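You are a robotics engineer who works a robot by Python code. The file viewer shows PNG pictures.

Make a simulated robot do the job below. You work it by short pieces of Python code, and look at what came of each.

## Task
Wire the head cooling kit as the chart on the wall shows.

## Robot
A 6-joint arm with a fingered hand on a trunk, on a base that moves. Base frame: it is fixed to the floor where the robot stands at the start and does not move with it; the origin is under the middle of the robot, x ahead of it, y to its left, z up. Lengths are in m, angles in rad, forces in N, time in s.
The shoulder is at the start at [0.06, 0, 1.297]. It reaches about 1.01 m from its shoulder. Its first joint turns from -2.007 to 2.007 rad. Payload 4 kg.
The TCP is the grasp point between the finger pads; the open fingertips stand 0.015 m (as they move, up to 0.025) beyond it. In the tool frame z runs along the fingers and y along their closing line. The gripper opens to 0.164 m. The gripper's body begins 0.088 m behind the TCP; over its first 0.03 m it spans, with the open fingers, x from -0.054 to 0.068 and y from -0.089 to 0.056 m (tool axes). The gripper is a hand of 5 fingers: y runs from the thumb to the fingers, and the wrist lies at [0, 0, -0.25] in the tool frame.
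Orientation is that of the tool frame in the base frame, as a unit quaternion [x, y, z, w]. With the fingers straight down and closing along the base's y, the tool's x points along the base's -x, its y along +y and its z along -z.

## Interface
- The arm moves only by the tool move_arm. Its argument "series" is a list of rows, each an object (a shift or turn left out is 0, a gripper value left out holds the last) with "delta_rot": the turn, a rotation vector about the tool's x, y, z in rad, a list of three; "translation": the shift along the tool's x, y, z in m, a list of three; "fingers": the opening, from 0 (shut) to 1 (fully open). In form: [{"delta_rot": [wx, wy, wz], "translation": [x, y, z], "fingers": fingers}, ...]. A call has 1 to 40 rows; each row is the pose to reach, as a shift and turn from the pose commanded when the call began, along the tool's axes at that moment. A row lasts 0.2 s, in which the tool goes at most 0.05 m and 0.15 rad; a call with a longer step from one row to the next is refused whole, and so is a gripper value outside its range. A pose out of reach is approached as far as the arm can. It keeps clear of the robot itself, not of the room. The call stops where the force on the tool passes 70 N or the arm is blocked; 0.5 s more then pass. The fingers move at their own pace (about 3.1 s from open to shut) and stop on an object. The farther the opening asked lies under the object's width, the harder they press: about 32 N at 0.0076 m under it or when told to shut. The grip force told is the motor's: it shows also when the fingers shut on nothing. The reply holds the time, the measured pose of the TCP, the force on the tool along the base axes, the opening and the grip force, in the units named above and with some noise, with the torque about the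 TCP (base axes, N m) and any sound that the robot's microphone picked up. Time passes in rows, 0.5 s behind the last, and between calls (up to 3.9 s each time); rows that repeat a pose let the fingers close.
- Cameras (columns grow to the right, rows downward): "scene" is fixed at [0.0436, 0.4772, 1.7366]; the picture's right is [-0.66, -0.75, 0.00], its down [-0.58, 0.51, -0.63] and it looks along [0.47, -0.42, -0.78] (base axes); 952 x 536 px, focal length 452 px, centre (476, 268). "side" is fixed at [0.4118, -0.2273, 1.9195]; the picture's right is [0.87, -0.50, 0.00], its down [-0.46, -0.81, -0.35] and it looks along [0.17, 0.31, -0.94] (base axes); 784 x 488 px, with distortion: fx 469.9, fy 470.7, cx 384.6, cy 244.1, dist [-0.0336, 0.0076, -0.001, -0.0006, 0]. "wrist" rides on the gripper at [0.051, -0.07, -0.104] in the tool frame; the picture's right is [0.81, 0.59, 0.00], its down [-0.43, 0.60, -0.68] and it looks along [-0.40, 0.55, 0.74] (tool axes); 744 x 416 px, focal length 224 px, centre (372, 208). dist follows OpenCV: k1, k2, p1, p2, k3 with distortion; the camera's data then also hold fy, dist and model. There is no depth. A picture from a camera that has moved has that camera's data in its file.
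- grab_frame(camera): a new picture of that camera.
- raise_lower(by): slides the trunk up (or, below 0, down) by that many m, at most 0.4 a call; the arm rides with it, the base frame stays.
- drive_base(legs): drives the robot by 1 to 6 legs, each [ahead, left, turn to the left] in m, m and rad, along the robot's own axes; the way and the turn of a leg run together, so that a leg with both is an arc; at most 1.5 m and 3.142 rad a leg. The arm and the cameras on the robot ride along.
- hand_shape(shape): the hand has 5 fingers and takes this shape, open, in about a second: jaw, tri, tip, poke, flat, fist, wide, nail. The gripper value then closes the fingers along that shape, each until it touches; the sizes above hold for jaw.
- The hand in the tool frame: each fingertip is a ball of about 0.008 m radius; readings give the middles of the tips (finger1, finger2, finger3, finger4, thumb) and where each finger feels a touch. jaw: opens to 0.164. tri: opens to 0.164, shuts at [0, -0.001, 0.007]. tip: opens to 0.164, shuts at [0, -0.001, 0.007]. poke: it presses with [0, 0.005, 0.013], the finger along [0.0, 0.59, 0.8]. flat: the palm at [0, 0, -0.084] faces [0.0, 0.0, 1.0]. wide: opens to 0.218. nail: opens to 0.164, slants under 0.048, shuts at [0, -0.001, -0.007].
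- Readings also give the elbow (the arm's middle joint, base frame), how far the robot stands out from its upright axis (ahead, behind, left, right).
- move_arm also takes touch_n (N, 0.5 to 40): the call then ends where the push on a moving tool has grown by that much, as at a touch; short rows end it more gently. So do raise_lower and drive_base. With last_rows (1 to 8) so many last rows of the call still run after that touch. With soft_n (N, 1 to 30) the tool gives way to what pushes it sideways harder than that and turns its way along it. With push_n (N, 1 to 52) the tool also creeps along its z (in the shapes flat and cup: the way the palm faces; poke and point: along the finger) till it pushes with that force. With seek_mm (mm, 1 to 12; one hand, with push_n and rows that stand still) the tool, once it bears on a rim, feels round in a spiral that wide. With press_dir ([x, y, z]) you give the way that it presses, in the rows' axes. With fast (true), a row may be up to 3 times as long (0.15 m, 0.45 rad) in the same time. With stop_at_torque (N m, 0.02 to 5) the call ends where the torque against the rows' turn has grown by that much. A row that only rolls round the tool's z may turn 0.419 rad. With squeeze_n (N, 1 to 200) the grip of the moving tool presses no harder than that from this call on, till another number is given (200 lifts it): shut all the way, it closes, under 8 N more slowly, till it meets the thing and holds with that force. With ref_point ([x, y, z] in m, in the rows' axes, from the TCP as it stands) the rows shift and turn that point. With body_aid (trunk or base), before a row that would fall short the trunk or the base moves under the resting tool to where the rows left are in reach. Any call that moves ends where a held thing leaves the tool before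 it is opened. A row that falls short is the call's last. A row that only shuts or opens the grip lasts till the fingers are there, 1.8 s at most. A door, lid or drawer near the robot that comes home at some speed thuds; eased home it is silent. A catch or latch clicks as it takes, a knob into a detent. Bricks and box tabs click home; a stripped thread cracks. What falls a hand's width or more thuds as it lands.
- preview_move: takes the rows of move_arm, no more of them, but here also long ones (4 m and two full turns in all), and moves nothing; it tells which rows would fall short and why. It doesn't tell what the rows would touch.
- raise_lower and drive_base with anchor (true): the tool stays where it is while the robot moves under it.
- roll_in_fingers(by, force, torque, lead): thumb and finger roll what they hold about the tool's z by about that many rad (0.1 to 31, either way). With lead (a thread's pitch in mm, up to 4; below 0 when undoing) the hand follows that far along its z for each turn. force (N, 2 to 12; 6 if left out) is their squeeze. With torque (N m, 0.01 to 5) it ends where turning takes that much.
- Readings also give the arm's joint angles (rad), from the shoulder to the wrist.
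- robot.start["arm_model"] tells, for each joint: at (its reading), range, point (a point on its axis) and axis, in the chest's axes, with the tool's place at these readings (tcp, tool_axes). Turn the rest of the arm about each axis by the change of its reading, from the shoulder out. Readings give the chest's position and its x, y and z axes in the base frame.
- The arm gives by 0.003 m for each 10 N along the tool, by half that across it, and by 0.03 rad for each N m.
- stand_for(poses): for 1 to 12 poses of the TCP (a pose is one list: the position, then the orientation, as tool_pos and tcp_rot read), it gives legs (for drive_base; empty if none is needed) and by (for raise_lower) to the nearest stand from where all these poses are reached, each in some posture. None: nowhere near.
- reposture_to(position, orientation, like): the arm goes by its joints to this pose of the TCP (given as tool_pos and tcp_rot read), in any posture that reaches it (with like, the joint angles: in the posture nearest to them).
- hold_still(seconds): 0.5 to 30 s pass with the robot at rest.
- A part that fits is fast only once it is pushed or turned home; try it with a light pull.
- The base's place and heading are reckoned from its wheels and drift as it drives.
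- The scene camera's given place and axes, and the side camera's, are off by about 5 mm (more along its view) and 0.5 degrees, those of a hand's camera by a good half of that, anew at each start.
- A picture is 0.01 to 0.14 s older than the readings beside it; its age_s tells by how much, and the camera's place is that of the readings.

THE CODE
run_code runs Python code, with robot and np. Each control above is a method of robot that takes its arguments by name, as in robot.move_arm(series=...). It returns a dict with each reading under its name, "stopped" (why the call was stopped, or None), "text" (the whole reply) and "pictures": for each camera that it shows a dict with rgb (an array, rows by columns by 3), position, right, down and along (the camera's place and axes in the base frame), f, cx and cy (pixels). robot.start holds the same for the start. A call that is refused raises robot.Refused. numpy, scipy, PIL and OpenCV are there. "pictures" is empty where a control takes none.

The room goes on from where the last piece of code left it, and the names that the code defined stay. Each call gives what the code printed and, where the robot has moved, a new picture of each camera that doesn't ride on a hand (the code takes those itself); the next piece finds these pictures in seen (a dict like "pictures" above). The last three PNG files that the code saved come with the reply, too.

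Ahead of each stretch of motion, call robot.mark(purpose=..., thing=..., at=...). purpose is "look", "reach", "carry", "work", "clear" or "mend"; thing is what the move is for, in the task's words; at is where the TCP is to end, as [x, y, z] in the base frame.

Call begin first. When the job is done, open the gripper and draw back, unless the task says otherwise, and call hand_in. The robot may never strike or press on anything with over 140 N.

Request:
begin()

```text
The code runs in /workdir/runs/start0.
time_s: 0.0
tool_pos: [0.3826, -0.2607, 1.1995]
tcp_rot: [0.0, 1.0, 0.0, 0.0]
force: [-0.3, -0.7, 0.1]
torque: [-0.01, 0.06, 0.01]
width: 0.1636
finger_force: 0.0
shape: jaw
fingertips: [[0.0854, -0.0281, 0.0066], [0.0529, 0.0718, 0.007], [-0.0531, 0.073, 0.0065], [-0.0849, -0.0272, 0.0067], [-0.0005, -0.0908, 0.0069]]
joint angles: [0.681, 0.061, 0.0, 2.112, 0.0, 0.969, -2.251]
elbow: [0.1054, -0.0394, 1.6466]
trunk travel left (down, up): [-0.825, 0.165]
robot x, y, heading: [0.0018, -0.0023, -0.0]
stands out: [0.48, 0.308, 0.308, 0.36]
chest position: [0.0009, -0.0005, 1.2963]
chest axes: [[1.0, 0.0, -0.0006], [0.0, 1.0, -0.0001], [0.0006, 0.0001, 1.0]]
at 0 s; pictures: scene, side
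```

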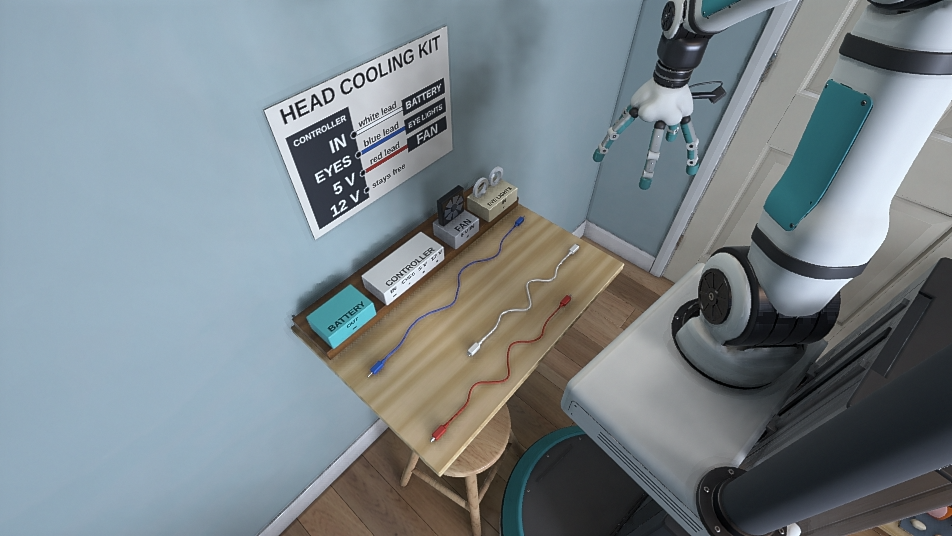

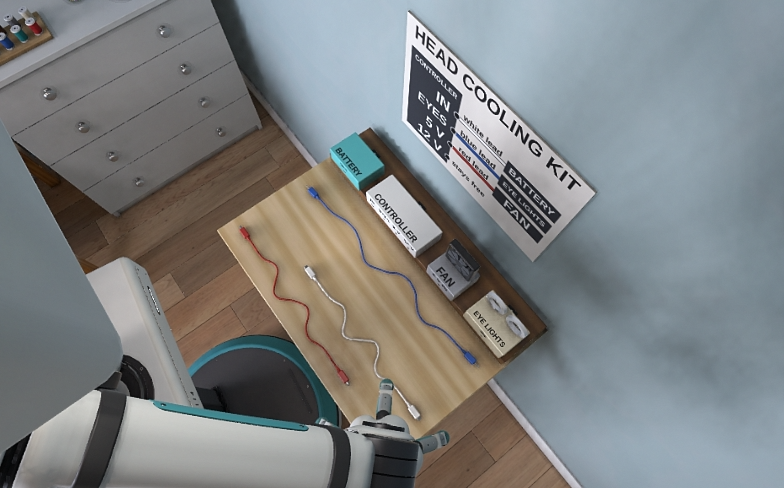

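```python
import numpy as np, cv2
from PIL import Image
print(robot.start.keys())
for k,v in robot.start.items():
    if k!='pictures': print(k, v)
P=robot.start['pictures']
for k in P: print(k,{a:(b if a!='rgb' else b.shape) for a,b in P[k].items()})
w=robot.grab_frame(camera='wrist')
print(w.keys())
print(w['pictures']['wrist'].keys())
def crop(img,x0,y0,x1,y1,s,name):
    im=Image.fromarray(img).crop((x0,y0,x1,y1)).resize((int((x1-x0)*s),int((y1-y0)*s)),Image.LANCZOS); im.save(name)
crop(P['scene']['rgb'],280,150,640,480,4,'a.png')
crop(P['side']['rgb'],200,110,560,440,4,'b.png')
Image.fromarray(w['pictures']['wrist']['rgb']).resize((1488,832),Image.LANCZOS).save('c.png')
```

```text
dict_keys(['stopped', 'text', 'time_s', 'tool_pos', 'tcp_rot', 'force', 'torque', 'width', 'finger_force', 'shape', 'fingertips', 'joint angles', 'elbow', 'trunk travel left (down, up)', 'robot x, y, heading', 'stands out', 'chest position', 'chest axes', 'pictures', 'arm_model'])
stopped None
text time_s: 0.0
tool_pos: [0.3826, -0.2607, 1.1995]
tcp_rot: [0.0, 1.0, 0.0, 0.0]
force: [-0.3, -0.7, 0.1]
torque: [-0.01, 0.06, 0.01]
width: 0.1636
finger_force: 0.0
shape: jaw
fingertips: [[0.0854, -0.0281, 0.0066], [0.0529, 0.0718, 0.007], [-0.0531, 0.073, 0.0065], [-0.0849, -0.0272, 0.0067], [-0.0005, -0.0908, 0.0069]]
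joint angles: [0.681, 0.061, 0.0, 2.112, 0.0, 0.969, -2.251]
elbow: [0.1054, -0.0394, 1.6466]
trunk travel left (down, up): [-0.825, 0.165]
robot x, y, heading: [0.0018, -0.0023, -0.0]
stands out: [0.48, 0.308, 0.308, 0.36]
chest position: [0.0009, -0.0005, 1.2963]
chest axes: [[1.0, 0.0, -0.0006], [0.0, 1.0, -0.0001], [0.0006, 0.0001, 1.0]]
time_s 0.0
tool_pos [0.3826, -0.2607, 1.1995]
tcp_rot [0.0, 1.0, 0.0, 0.0]
force [-0.3, -0.7, 0.1]
torque [-0.01, 0.06, 0.01]
width 0.1636
finger_force 0.0
shape jaw
fingertips [[0.0854, -0.0281, 0.0066], [0.0529, 0.0718, 0.007], [-0.0531, 0.073, 0.0065], [-0.0849, -0.0272, 0.0067], [-0.0005, -0.0908, 0.0069]]
joint angles [0.681, 0.061, 0.0, 2.112, 0.0, 0.969, -2.251]
elbow [0.1054, -0.0394, 1.6466]
trunk travel left (down, up) [-0.825, 0.165]
robot x, y, heading [0.0018, -0.0023, -0.0]
stands out [0.48, 0.308, 0.308, 0.36]
chest position [0.0009, -0.0005, 1.2963]
chest axes [[1.0, 0.0, -0.0006], [0.0, 1.0, -0.0001], [0.0006, 0.0001, 1.0]]
arm_model {'at': [0.68155, 0.06021, 0.0, 2.1122, -0.00017, 0.96901, -2.25217], 'range': [[-1.95477, 1.95477], [-0.31416, 2.70526], [0.0, 0.0], [0.03491, 2.56563], [-2.86234, 2.86234], [-1.41372, 1.41372], [-3.00197, 3.00197]], 'point': [[0.0593, -0.0001, -0.0996], [0.0592, -0.0001, 0.0004], [0.0641, -0.0041, 0.106], [0.1057, -0.038, 0.3502], [0.2057, -0.1191, 0.3091], [0.3818, -0.2618, 0.1536], [0.3818, -0.2618, 0.0836]], 'axis': [[0.0006, 0.0001, -1.0], [0.63, 0.7766, 0.0004], [0.0, 0.0, 0.0], [0.63, 0.7766, 0.0004], [0.6406, -0.5193, -0.5657], [0.6299, 0.7767, 0.0003], [0.0006, 0.0, -1.0]], 'slides': [False, False, False, False, False, False, False], 'tcp': [0.3819, -0.2618, -0.0964], 'tool_axes': [[-1.0, 0.0, -0.0006], [0.0, 1.0, 0.0], [0.0006, 0.0, -1.0]]}
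scene {'position': array([0.0436, 0.4772, 1.7366]), 'right': array([-0.6605, -0.7508,  0.    ]), 'down': array([-0.5824,  0.5124, -0.6311]), 'along': array([ 0.4738, -0.4168, -0.7757]), 'f': 452.5, 'cx': 476.0, 'cy': 268.0, 'age_s': 0.085, 'rgb': (536, 952, 3)}
wrist {'position': array([ 0.3323, -0.3335,  1.303 ]), 'right': array([-0.8091,  0.5876,  0.0025]), 'down': array([0.4339, 0.5945, 0.677 ]), 'along': array([ 0.3963,  0.5489, -0.736 ]), 'f': 224.0, 'cx': 372.0, 'cy': 208.0, 'age_s': 0.047, 'rgb': (416, 744, 3)}
side {'position': array([ 0.4118, -0.2273,  1.9195]), 'right': array([ 0.868 , -0.4966,  0.    ]), 'down': array([-0.4649, -0.8124, -0.352 ]), 'along': array([ 0.1748,  0.3055, -0.936 ]), 'f': 469.9, 'cx': 384.6, 'cy': 244.1, 'fy': 470.7, 'dist': array([-0.0336,  0.0076, -0.001 , -0.0006,  0.    ]), 'model': 'radial', 'age_s': 0.085, 'rgb': (488, 784, 3)}
dict_keys(['stopped', 'text', 'taken', 'pictures'])
dict_keys(['position', 'right', 'down', 'along', 'f', 'cx', 'cy', 'age_s', 'rgb'])
at 0 s; pictures: a.png, b.png, c.png
```

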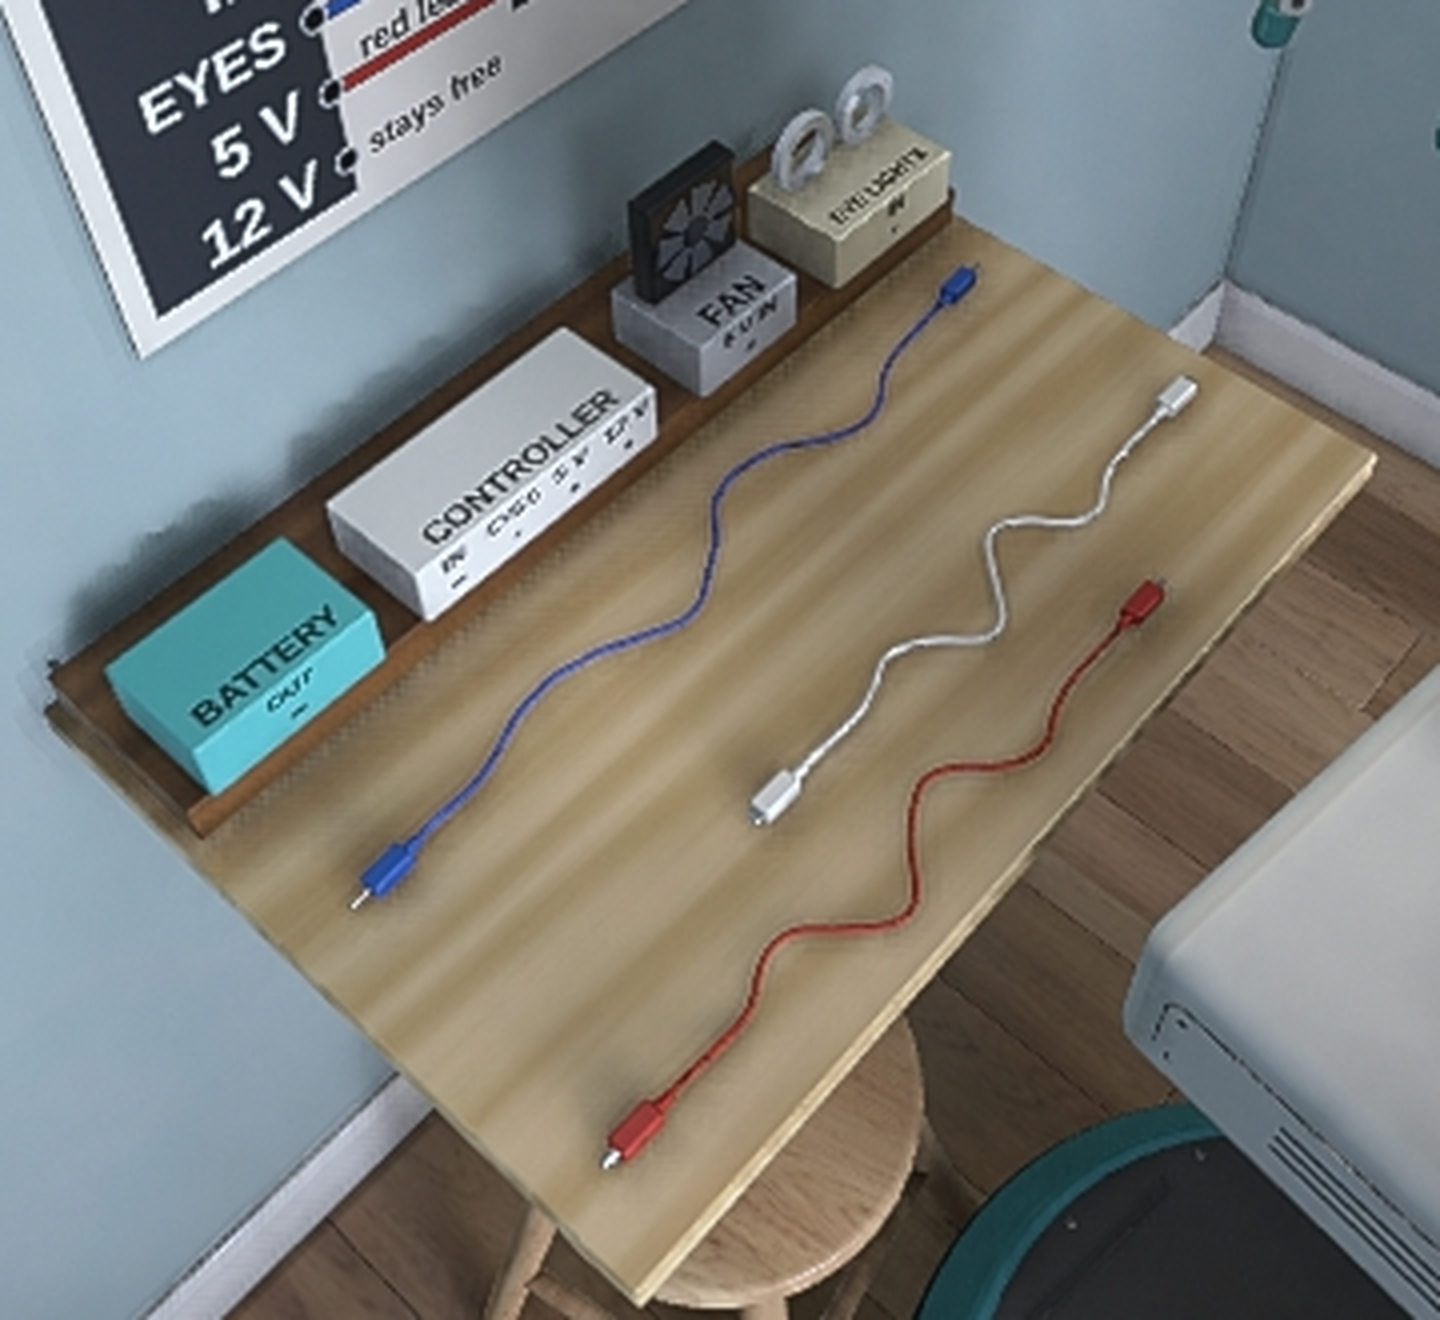

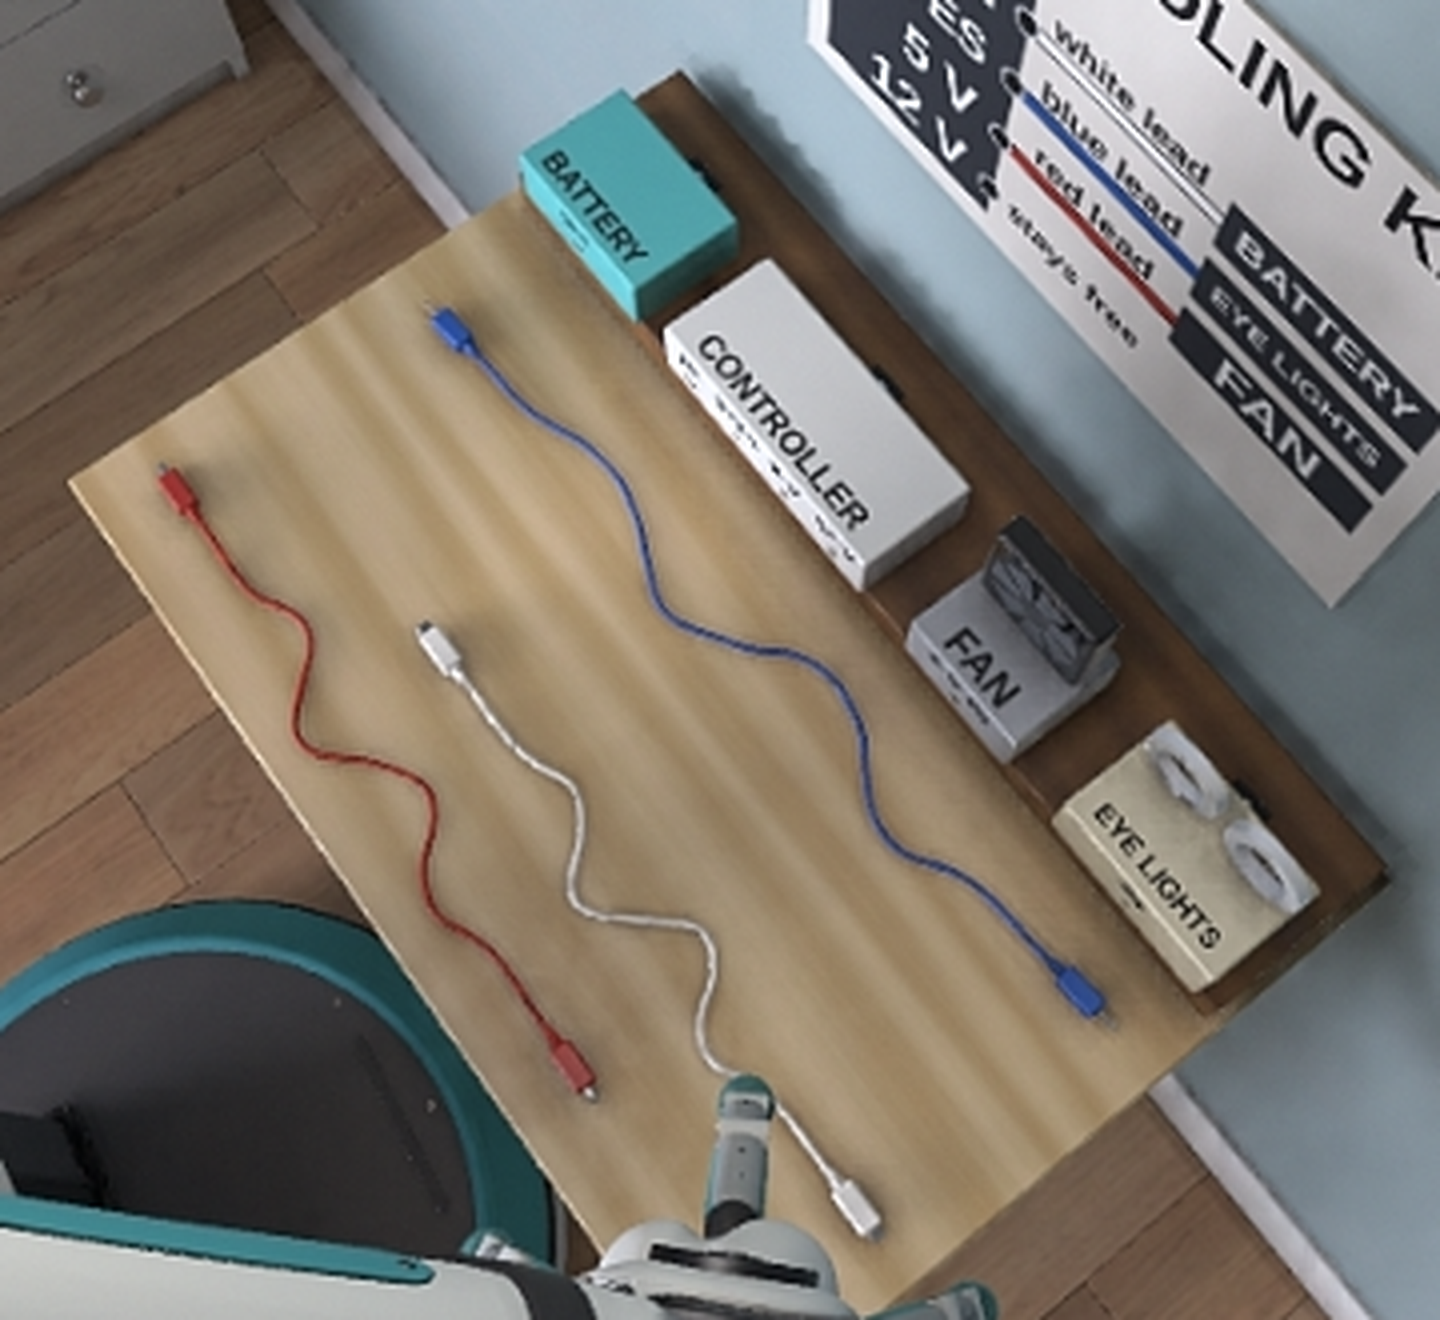

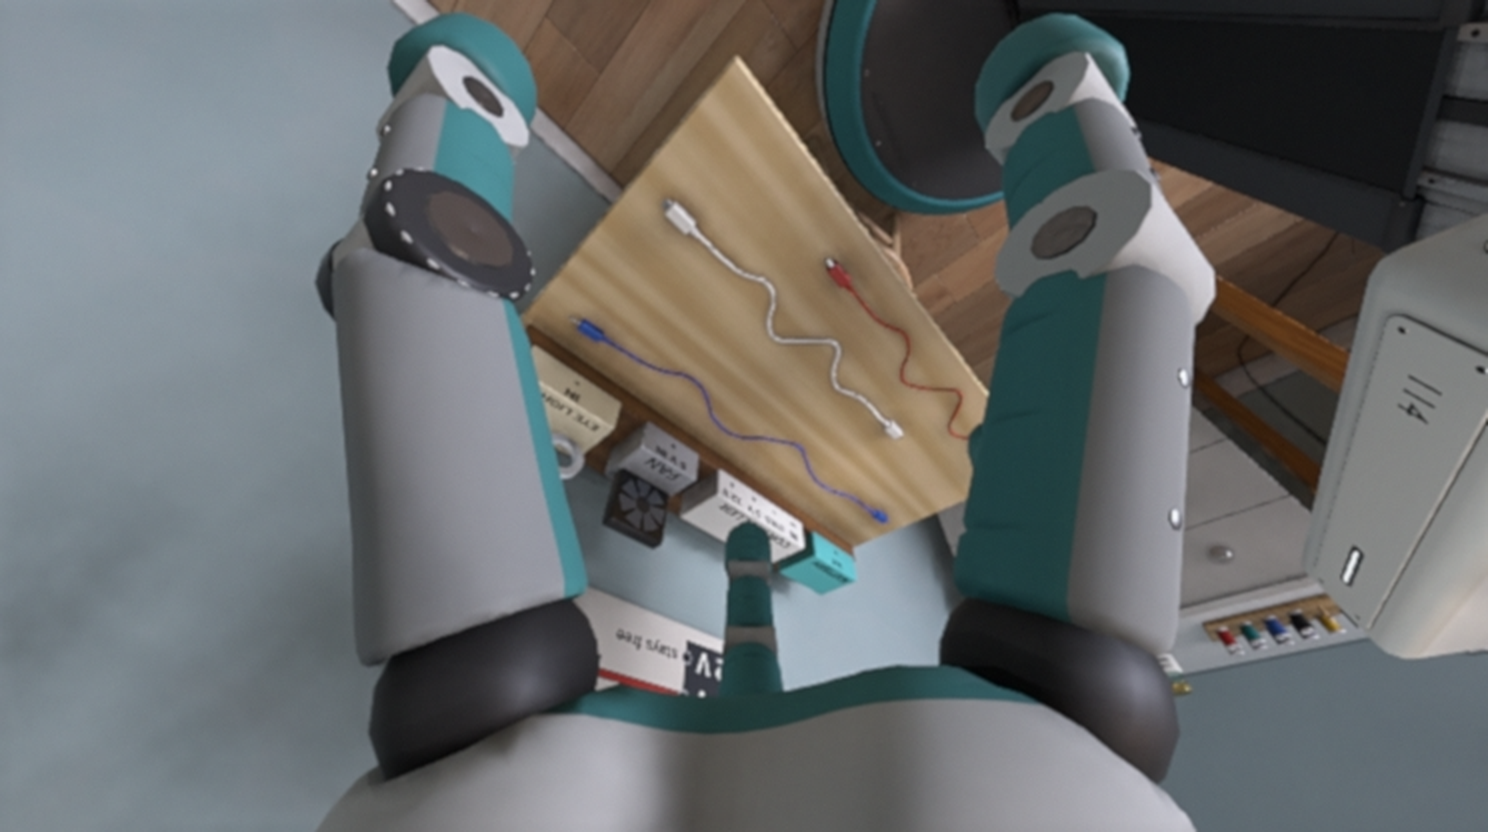

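```python
def avg(cam,n=8):
    fs=[robot.grab_frame(camera=cam)['pictures'][cam] for i in range(n)]
    d=dict(fs[-1]); d['rgb']=np.mean([f['rgb'].astype(float) for f in fs],0).round().astype(np.uint8)
    for k in ['position','right','down','along']:
        d[k]=np.mean([f[k] for f in fs],0)
    return d
S0=avg('scene');D0=avg('side');W0=avg('wrist')
print(np.abs(S0['rgb'].astype(int)-P['scene']['rgb']).mean())
crop(S0['rgb'],250,10,470,250,5,'a.png')
crop(S0['rgb'],290,160,530,370,6,'b.png')
crop(D0['rgb'],320,120,560,370,6,'c.png')
```

```text
0.606144696684644
at 0 s; pictures: a.png, b.png, c.png
```

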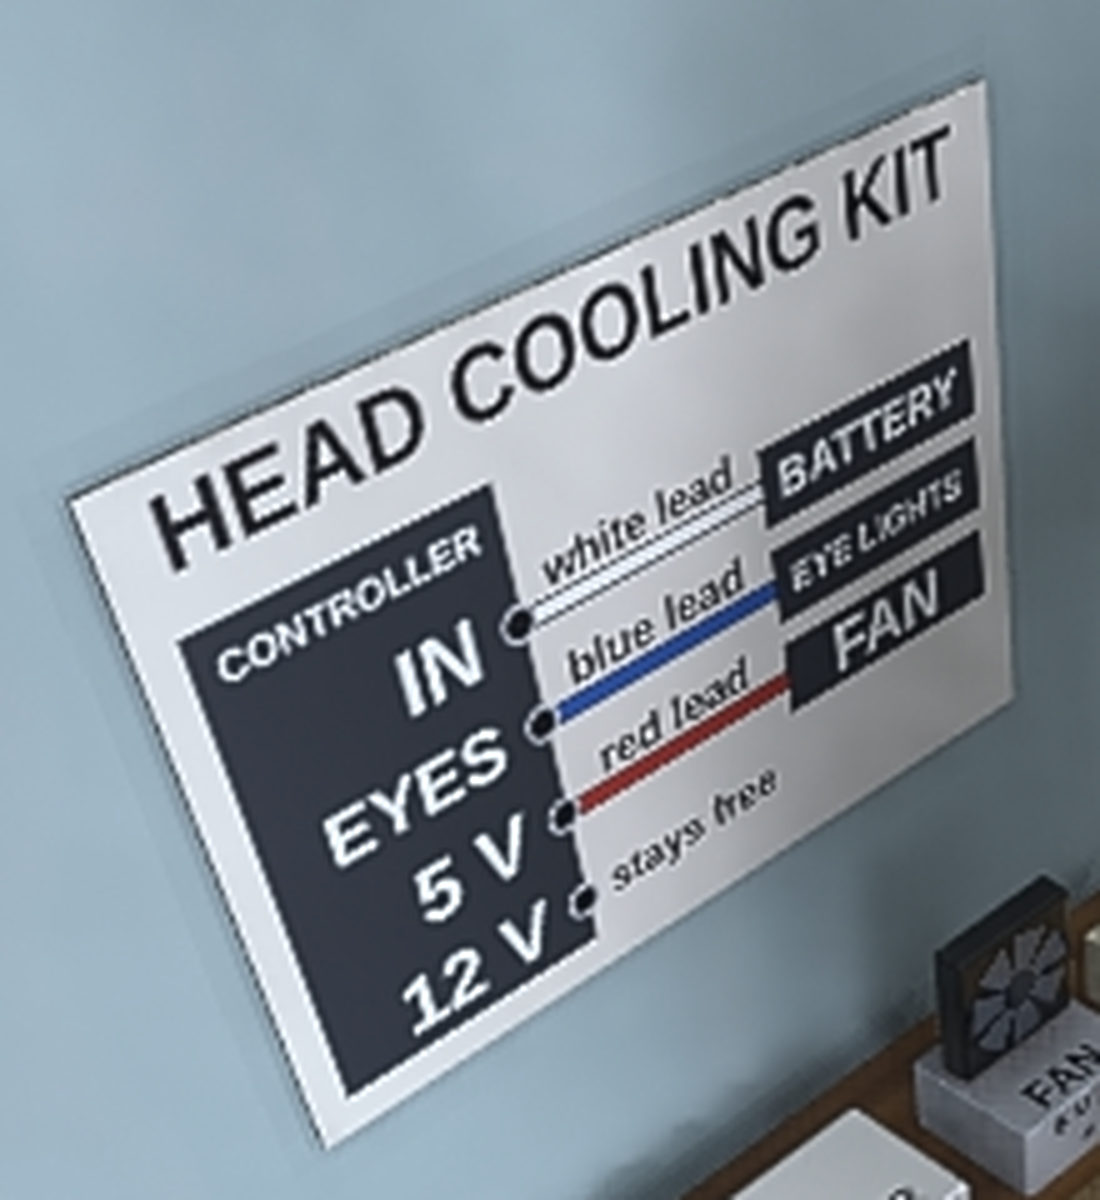

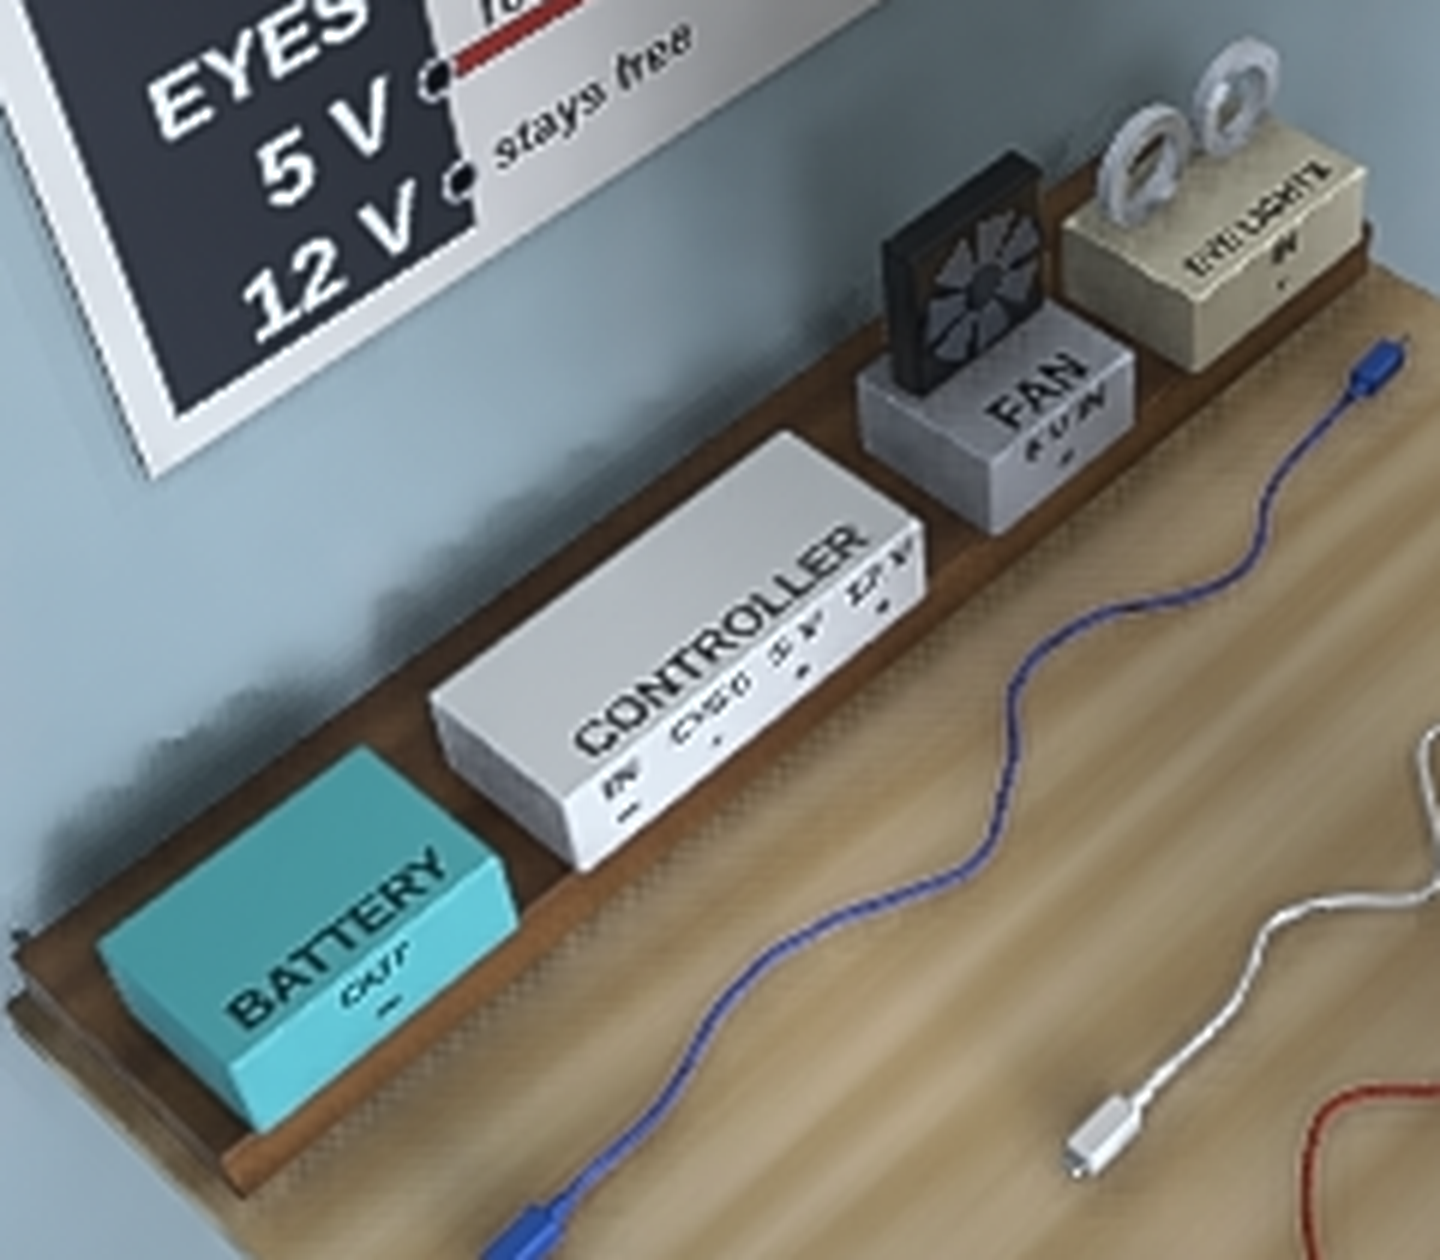

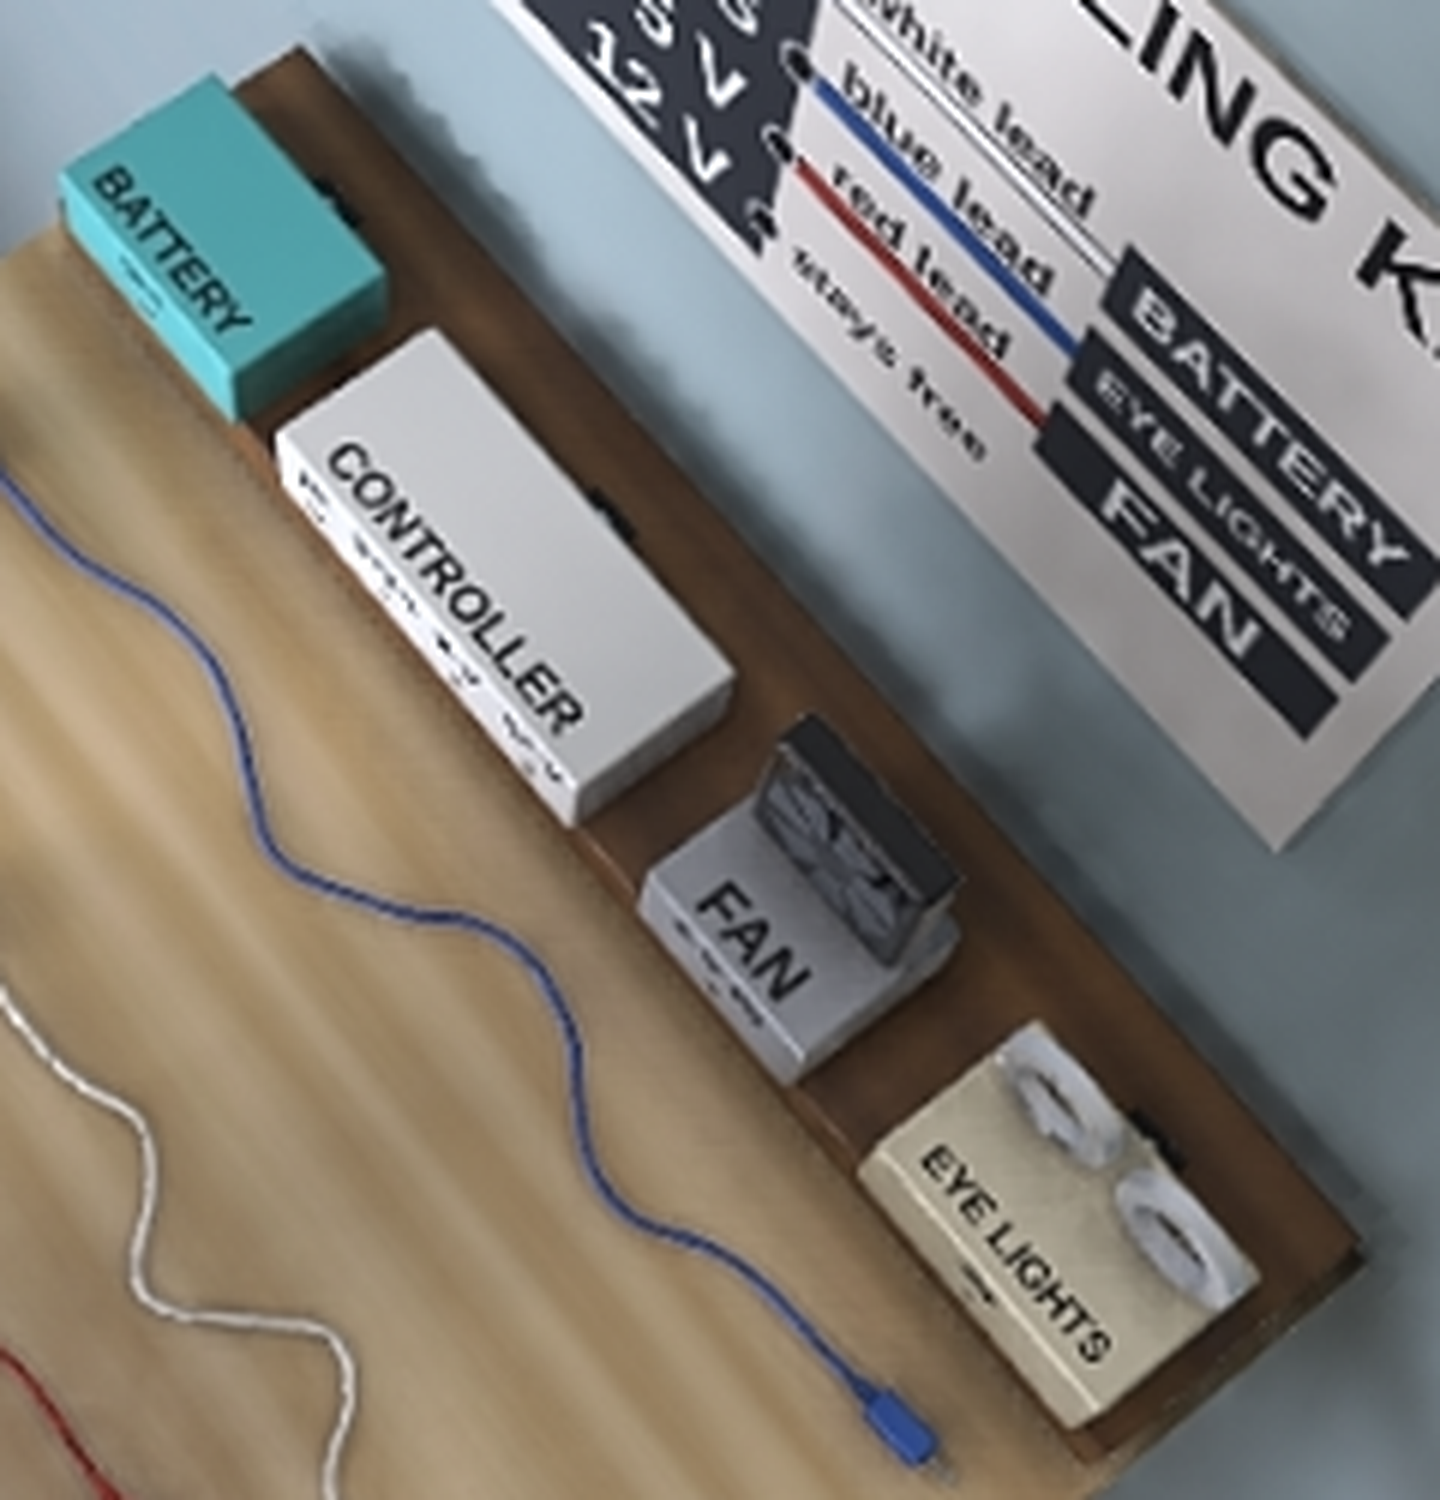

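```python
from scipy.spatial.transform import Rotation as Rot
from scipy.optimize import least_squares
np.set_printoptions(precision=4,suppress=True,linewidth=150)
def Rcam(c):
    M=np.stack([c['right'],c['down'],c['along']],1)
    U,_,Vt=np.linalg.svd(M); return U@Vt
def ray(c,uv):
    u,v=uv
    if 'dist' in c:
        K=np.array([[c['f'],0,c['cx']],[0,c['fy'],c['cy']],[0,0,1]])
        x,y=cv2.undistortPoints(np.array([[[u,v]]],float),K,np.array(c['dist'])).ravel()
    else: x,y=(u-c['cx'])/c['f'],(v-c['cy'])/c['f']
    d=Rcam(c)@np.array([x,y,1]); return d/np.linalg.norm(d)
def proj(c,p):
    q=(np.atleast_2d(p)-c['position'])@Rcam(c)
    x,y=q[:,0]/q[:,2],q[:,1]/q[:,2]
    if 'dist' in c:
        k1,k2,p1,p2,k3=c['dist']; r2=x*x+y*y; k=1+k1*r2+k2*r2*r2+k3*r2**3
        x,y=x*k+2*p1*x*y+p2*(r2+2*x*x), y*k+p1*(r2+2*y*y)+2*p2*x*y
    o=np.stack([c['cx']+c['f']*x,c['cy']+c.get('fy',c['f'])*y],1)
    return o[0] if np.ndim(p)==1 else o
def tri(obs):
    A=np.zeros((3,3));b=np.zeros(3)
    for c,uv in obs:
        d=ray(c,uv);M=np.eye(3)-np.outer(d,d);A+=M;b+=M@c['position']
    p=np.linalg.solve(A,b)
    return p,[np.round(proj(c,p)-uv,1) for c,uv in obs]
def onz(c,uv,z):
    d=ray(c,uv); return c['position']+d*(z-c['position'][2])/d[2]
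s6=lambda x,y:np.array([290+x/6,160+y/6]); d6=lambda x,y:np.array([320+x/6,120+y/6])
s4=lambda x,y:np.array([280+x/4,150+y/4]); d4=lambda x,y:np.array([200+x/4,110+y/4])
pts={'bat_tfl':(s6(229,1063),d6(60,178)),'bat_tfr':(s6(502,858),d6(232,374)),'bat_tbl':(s6(97,944),d6(213,72)),'bat_tbr':(s6(362,744),d6(386,270)),
'bat_bfr':(s6(519,922),d6(236,424)),
'con_tfl':(s6(564,797),d6(277,433)),'con_tfr':(s6(922,523),d6(577,783)),'con_tbl':(s6(431,698),d6(433,327)),'con_tbr':(s6(785,429),d6(735,675)),'con_bfr':(s6(926,592),d6(570,826)),
'fan_tfl':(s6(993,457),d6(648,876)),'fan_tfr':(s6(1135,355),d6(803,1055)),
'eye_tfl':(s6(1196,297),d6(878,1148)),'eye_tfr':(s6(1367,169),d6(1093,1398)),
'tab_fl':(s4(640,1297),d4(69,483)),
'blueL':(s4(389,868),d4(452,329)),'blueR':(s4(958,285),d4(1080,993)),
'whiteL':(s4(776,795),d4(440,649)),'whiteR':(s4(1177,396),d4(856,1206)),
'redL':(s4(636,1128),d4(179,490)),'redR':(s4(1142,602),d4(573,1065)),
'chart_bl':(np.array([250+327/5,10+1149/5]),d4(808,38)),'chart_br':(np.array([250+1016/5,10+697/5]),d6(1278,852)),
}
for k,(a,b) in pts.items():
    p,e=tri([(S0,a),(D0,b)]); print(k,p,e)
```

```text
bat_tfl [0.6087 0.3878 0.9119] [array([1.2, 0.5]), array([ 0.4, -1. ])]
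bat_tfr [0.6237 0.27   0.911 ] [array([-0.5, -0.2]), array([-0.2,  0.5])]
bat_tbl [0.6862 0.3998 0.9118] [array([0.1, 0.1]), array([ 0. , -0.1])]
bat_tbr [0.7017 0.2808 0.9121] [array([-0.1, -0. ]), array([-0. ,  0.1])]
bat_bfr [0.6237 0.2704 0.8682] [array([-0.2, -0.1]), array([-0.1,  0.2])]
con_tfl [0.6274 0.2375 0.9146] [array([0.2, 0.1]), array([ 0.1, -0.2])]
con_tfr [0.6522 0.0507 0.9114] [array([-1.1, -0.5]), array([-0.6,  1.2])]
con_tbl [0.7051 0.2488 0.9107] [array([-0.3, -0.2]), array([-0.1,  0.3])]
con_tbr [0.73   0.0597 0.9105] [array([-0.4, -0.2]), array([-0.2,  0.4])]
con_bfr [0.6525 0.05   0.8662] [array([-0.6, -0.3]), array([-0.3,  0.6])]
fan_tfl [0.6574 0.0063 0.9139] [array([-0.3, -0.2]), array([-0.2,  0.4])]
fan_tfr [ 0.6701 -0.0809  0.9079] [array([-1.2, -0.5]), array([-0.7,  1.3])]
eye_tfl [ 0.6756 -0.1233  0.9107] [array([-0.6, -0.3]), array([-0.4,  0.7])]
eye_tfr [ 0.6895 -0.238   0.9109] [array([-1.7, -0.7]), array([-1.1,  2.1])]
tab_fl [0.2673 0.3712 0.8244] [array([0., 0.]), array([ 0., -0.])]
blueL [0.5246 0.339  0.8404] [array([0.1, 0. ]), array([ 0., -0.])]
blueR [ 0.6434 -0.2103  0.8342] [array([-0.8, -0.3]), array([-0.5,  0.9])]
whiteL [0.4214 0.1517 0.838 ] [array([-0.3, -0.1]), array([-0.2,  0.3])]
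whiteR [ 0.4736 -0.2454  0.8347] [array([-1.1, -0.3]), array([-0.7,  1.3])]
redL [0.327  0.3253 0.8377] [array([0., 0.]), array([ 0., -0.])]
redR [ 0.3759 -0.102   0.8355] [array([-0.7, -0.2]), array([-0.4,  0.7])]
chart_bl [0.7597 0.3025 1.0296] [array([-0.4, -0.2]), array([-0.2,  0.4])]
chart_br [ 0.8149 -0.1192  1.0269] [array([-1.2, -0.6]), array([-0.8,  1.5])]
at 0 s; pictures: none, as the robot has not moved
```

```python
from PIL import ImageDraw
def patch(c,uv,h=14,s=12):
    x0,y0=int(round(uv[0]))-h,int(round(uv[1]))-h
    return Image.fromarray(c['rgb']).crop((x0,y0,x0+2*h,y0+2*h)).resize((2*h*s,2*h*s),Image.BICUBIC),(x0,y0)
PL={k:tri([(S0,pts[k][0]),(D0,pts[k][1])])[0] for k in ['blueL','blueR','whiteL','whiteR','redL','redR']}
for nm,c in (('a',S0),('b',D0),('c',W0)):
    im=Image.new('RGB',(3*448,2*448))
    for i,k in enumerate(PL):
        p,o=patch(c,proj(c,PL[k]),14,16); im.paste(p,((i//2)*448,(i%2)*448)); print(nm,k,o)
    im.save(nm+'.png')
```

```text
a blueL (363, 353)
a blueR (505, 207)
a whiteL (460, 335)
a whiteR (559, 235)
a redL (425, 418)
a redR (551, 286)
b blueL (299, 178)
b blueR (456, 345)
b whiteL (296, 259)
b whiteR (399, 399)
b redL (231, 218)
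b redR (329, 363)
c blueL (426, 242)
c blueR (283, 148)
c whiteL (432, 198)
c whiteR (326, 93)
c redL (483, 218)
c redR (404, 121)
at 0 s; pictures: a.png, b.png, c.png
```

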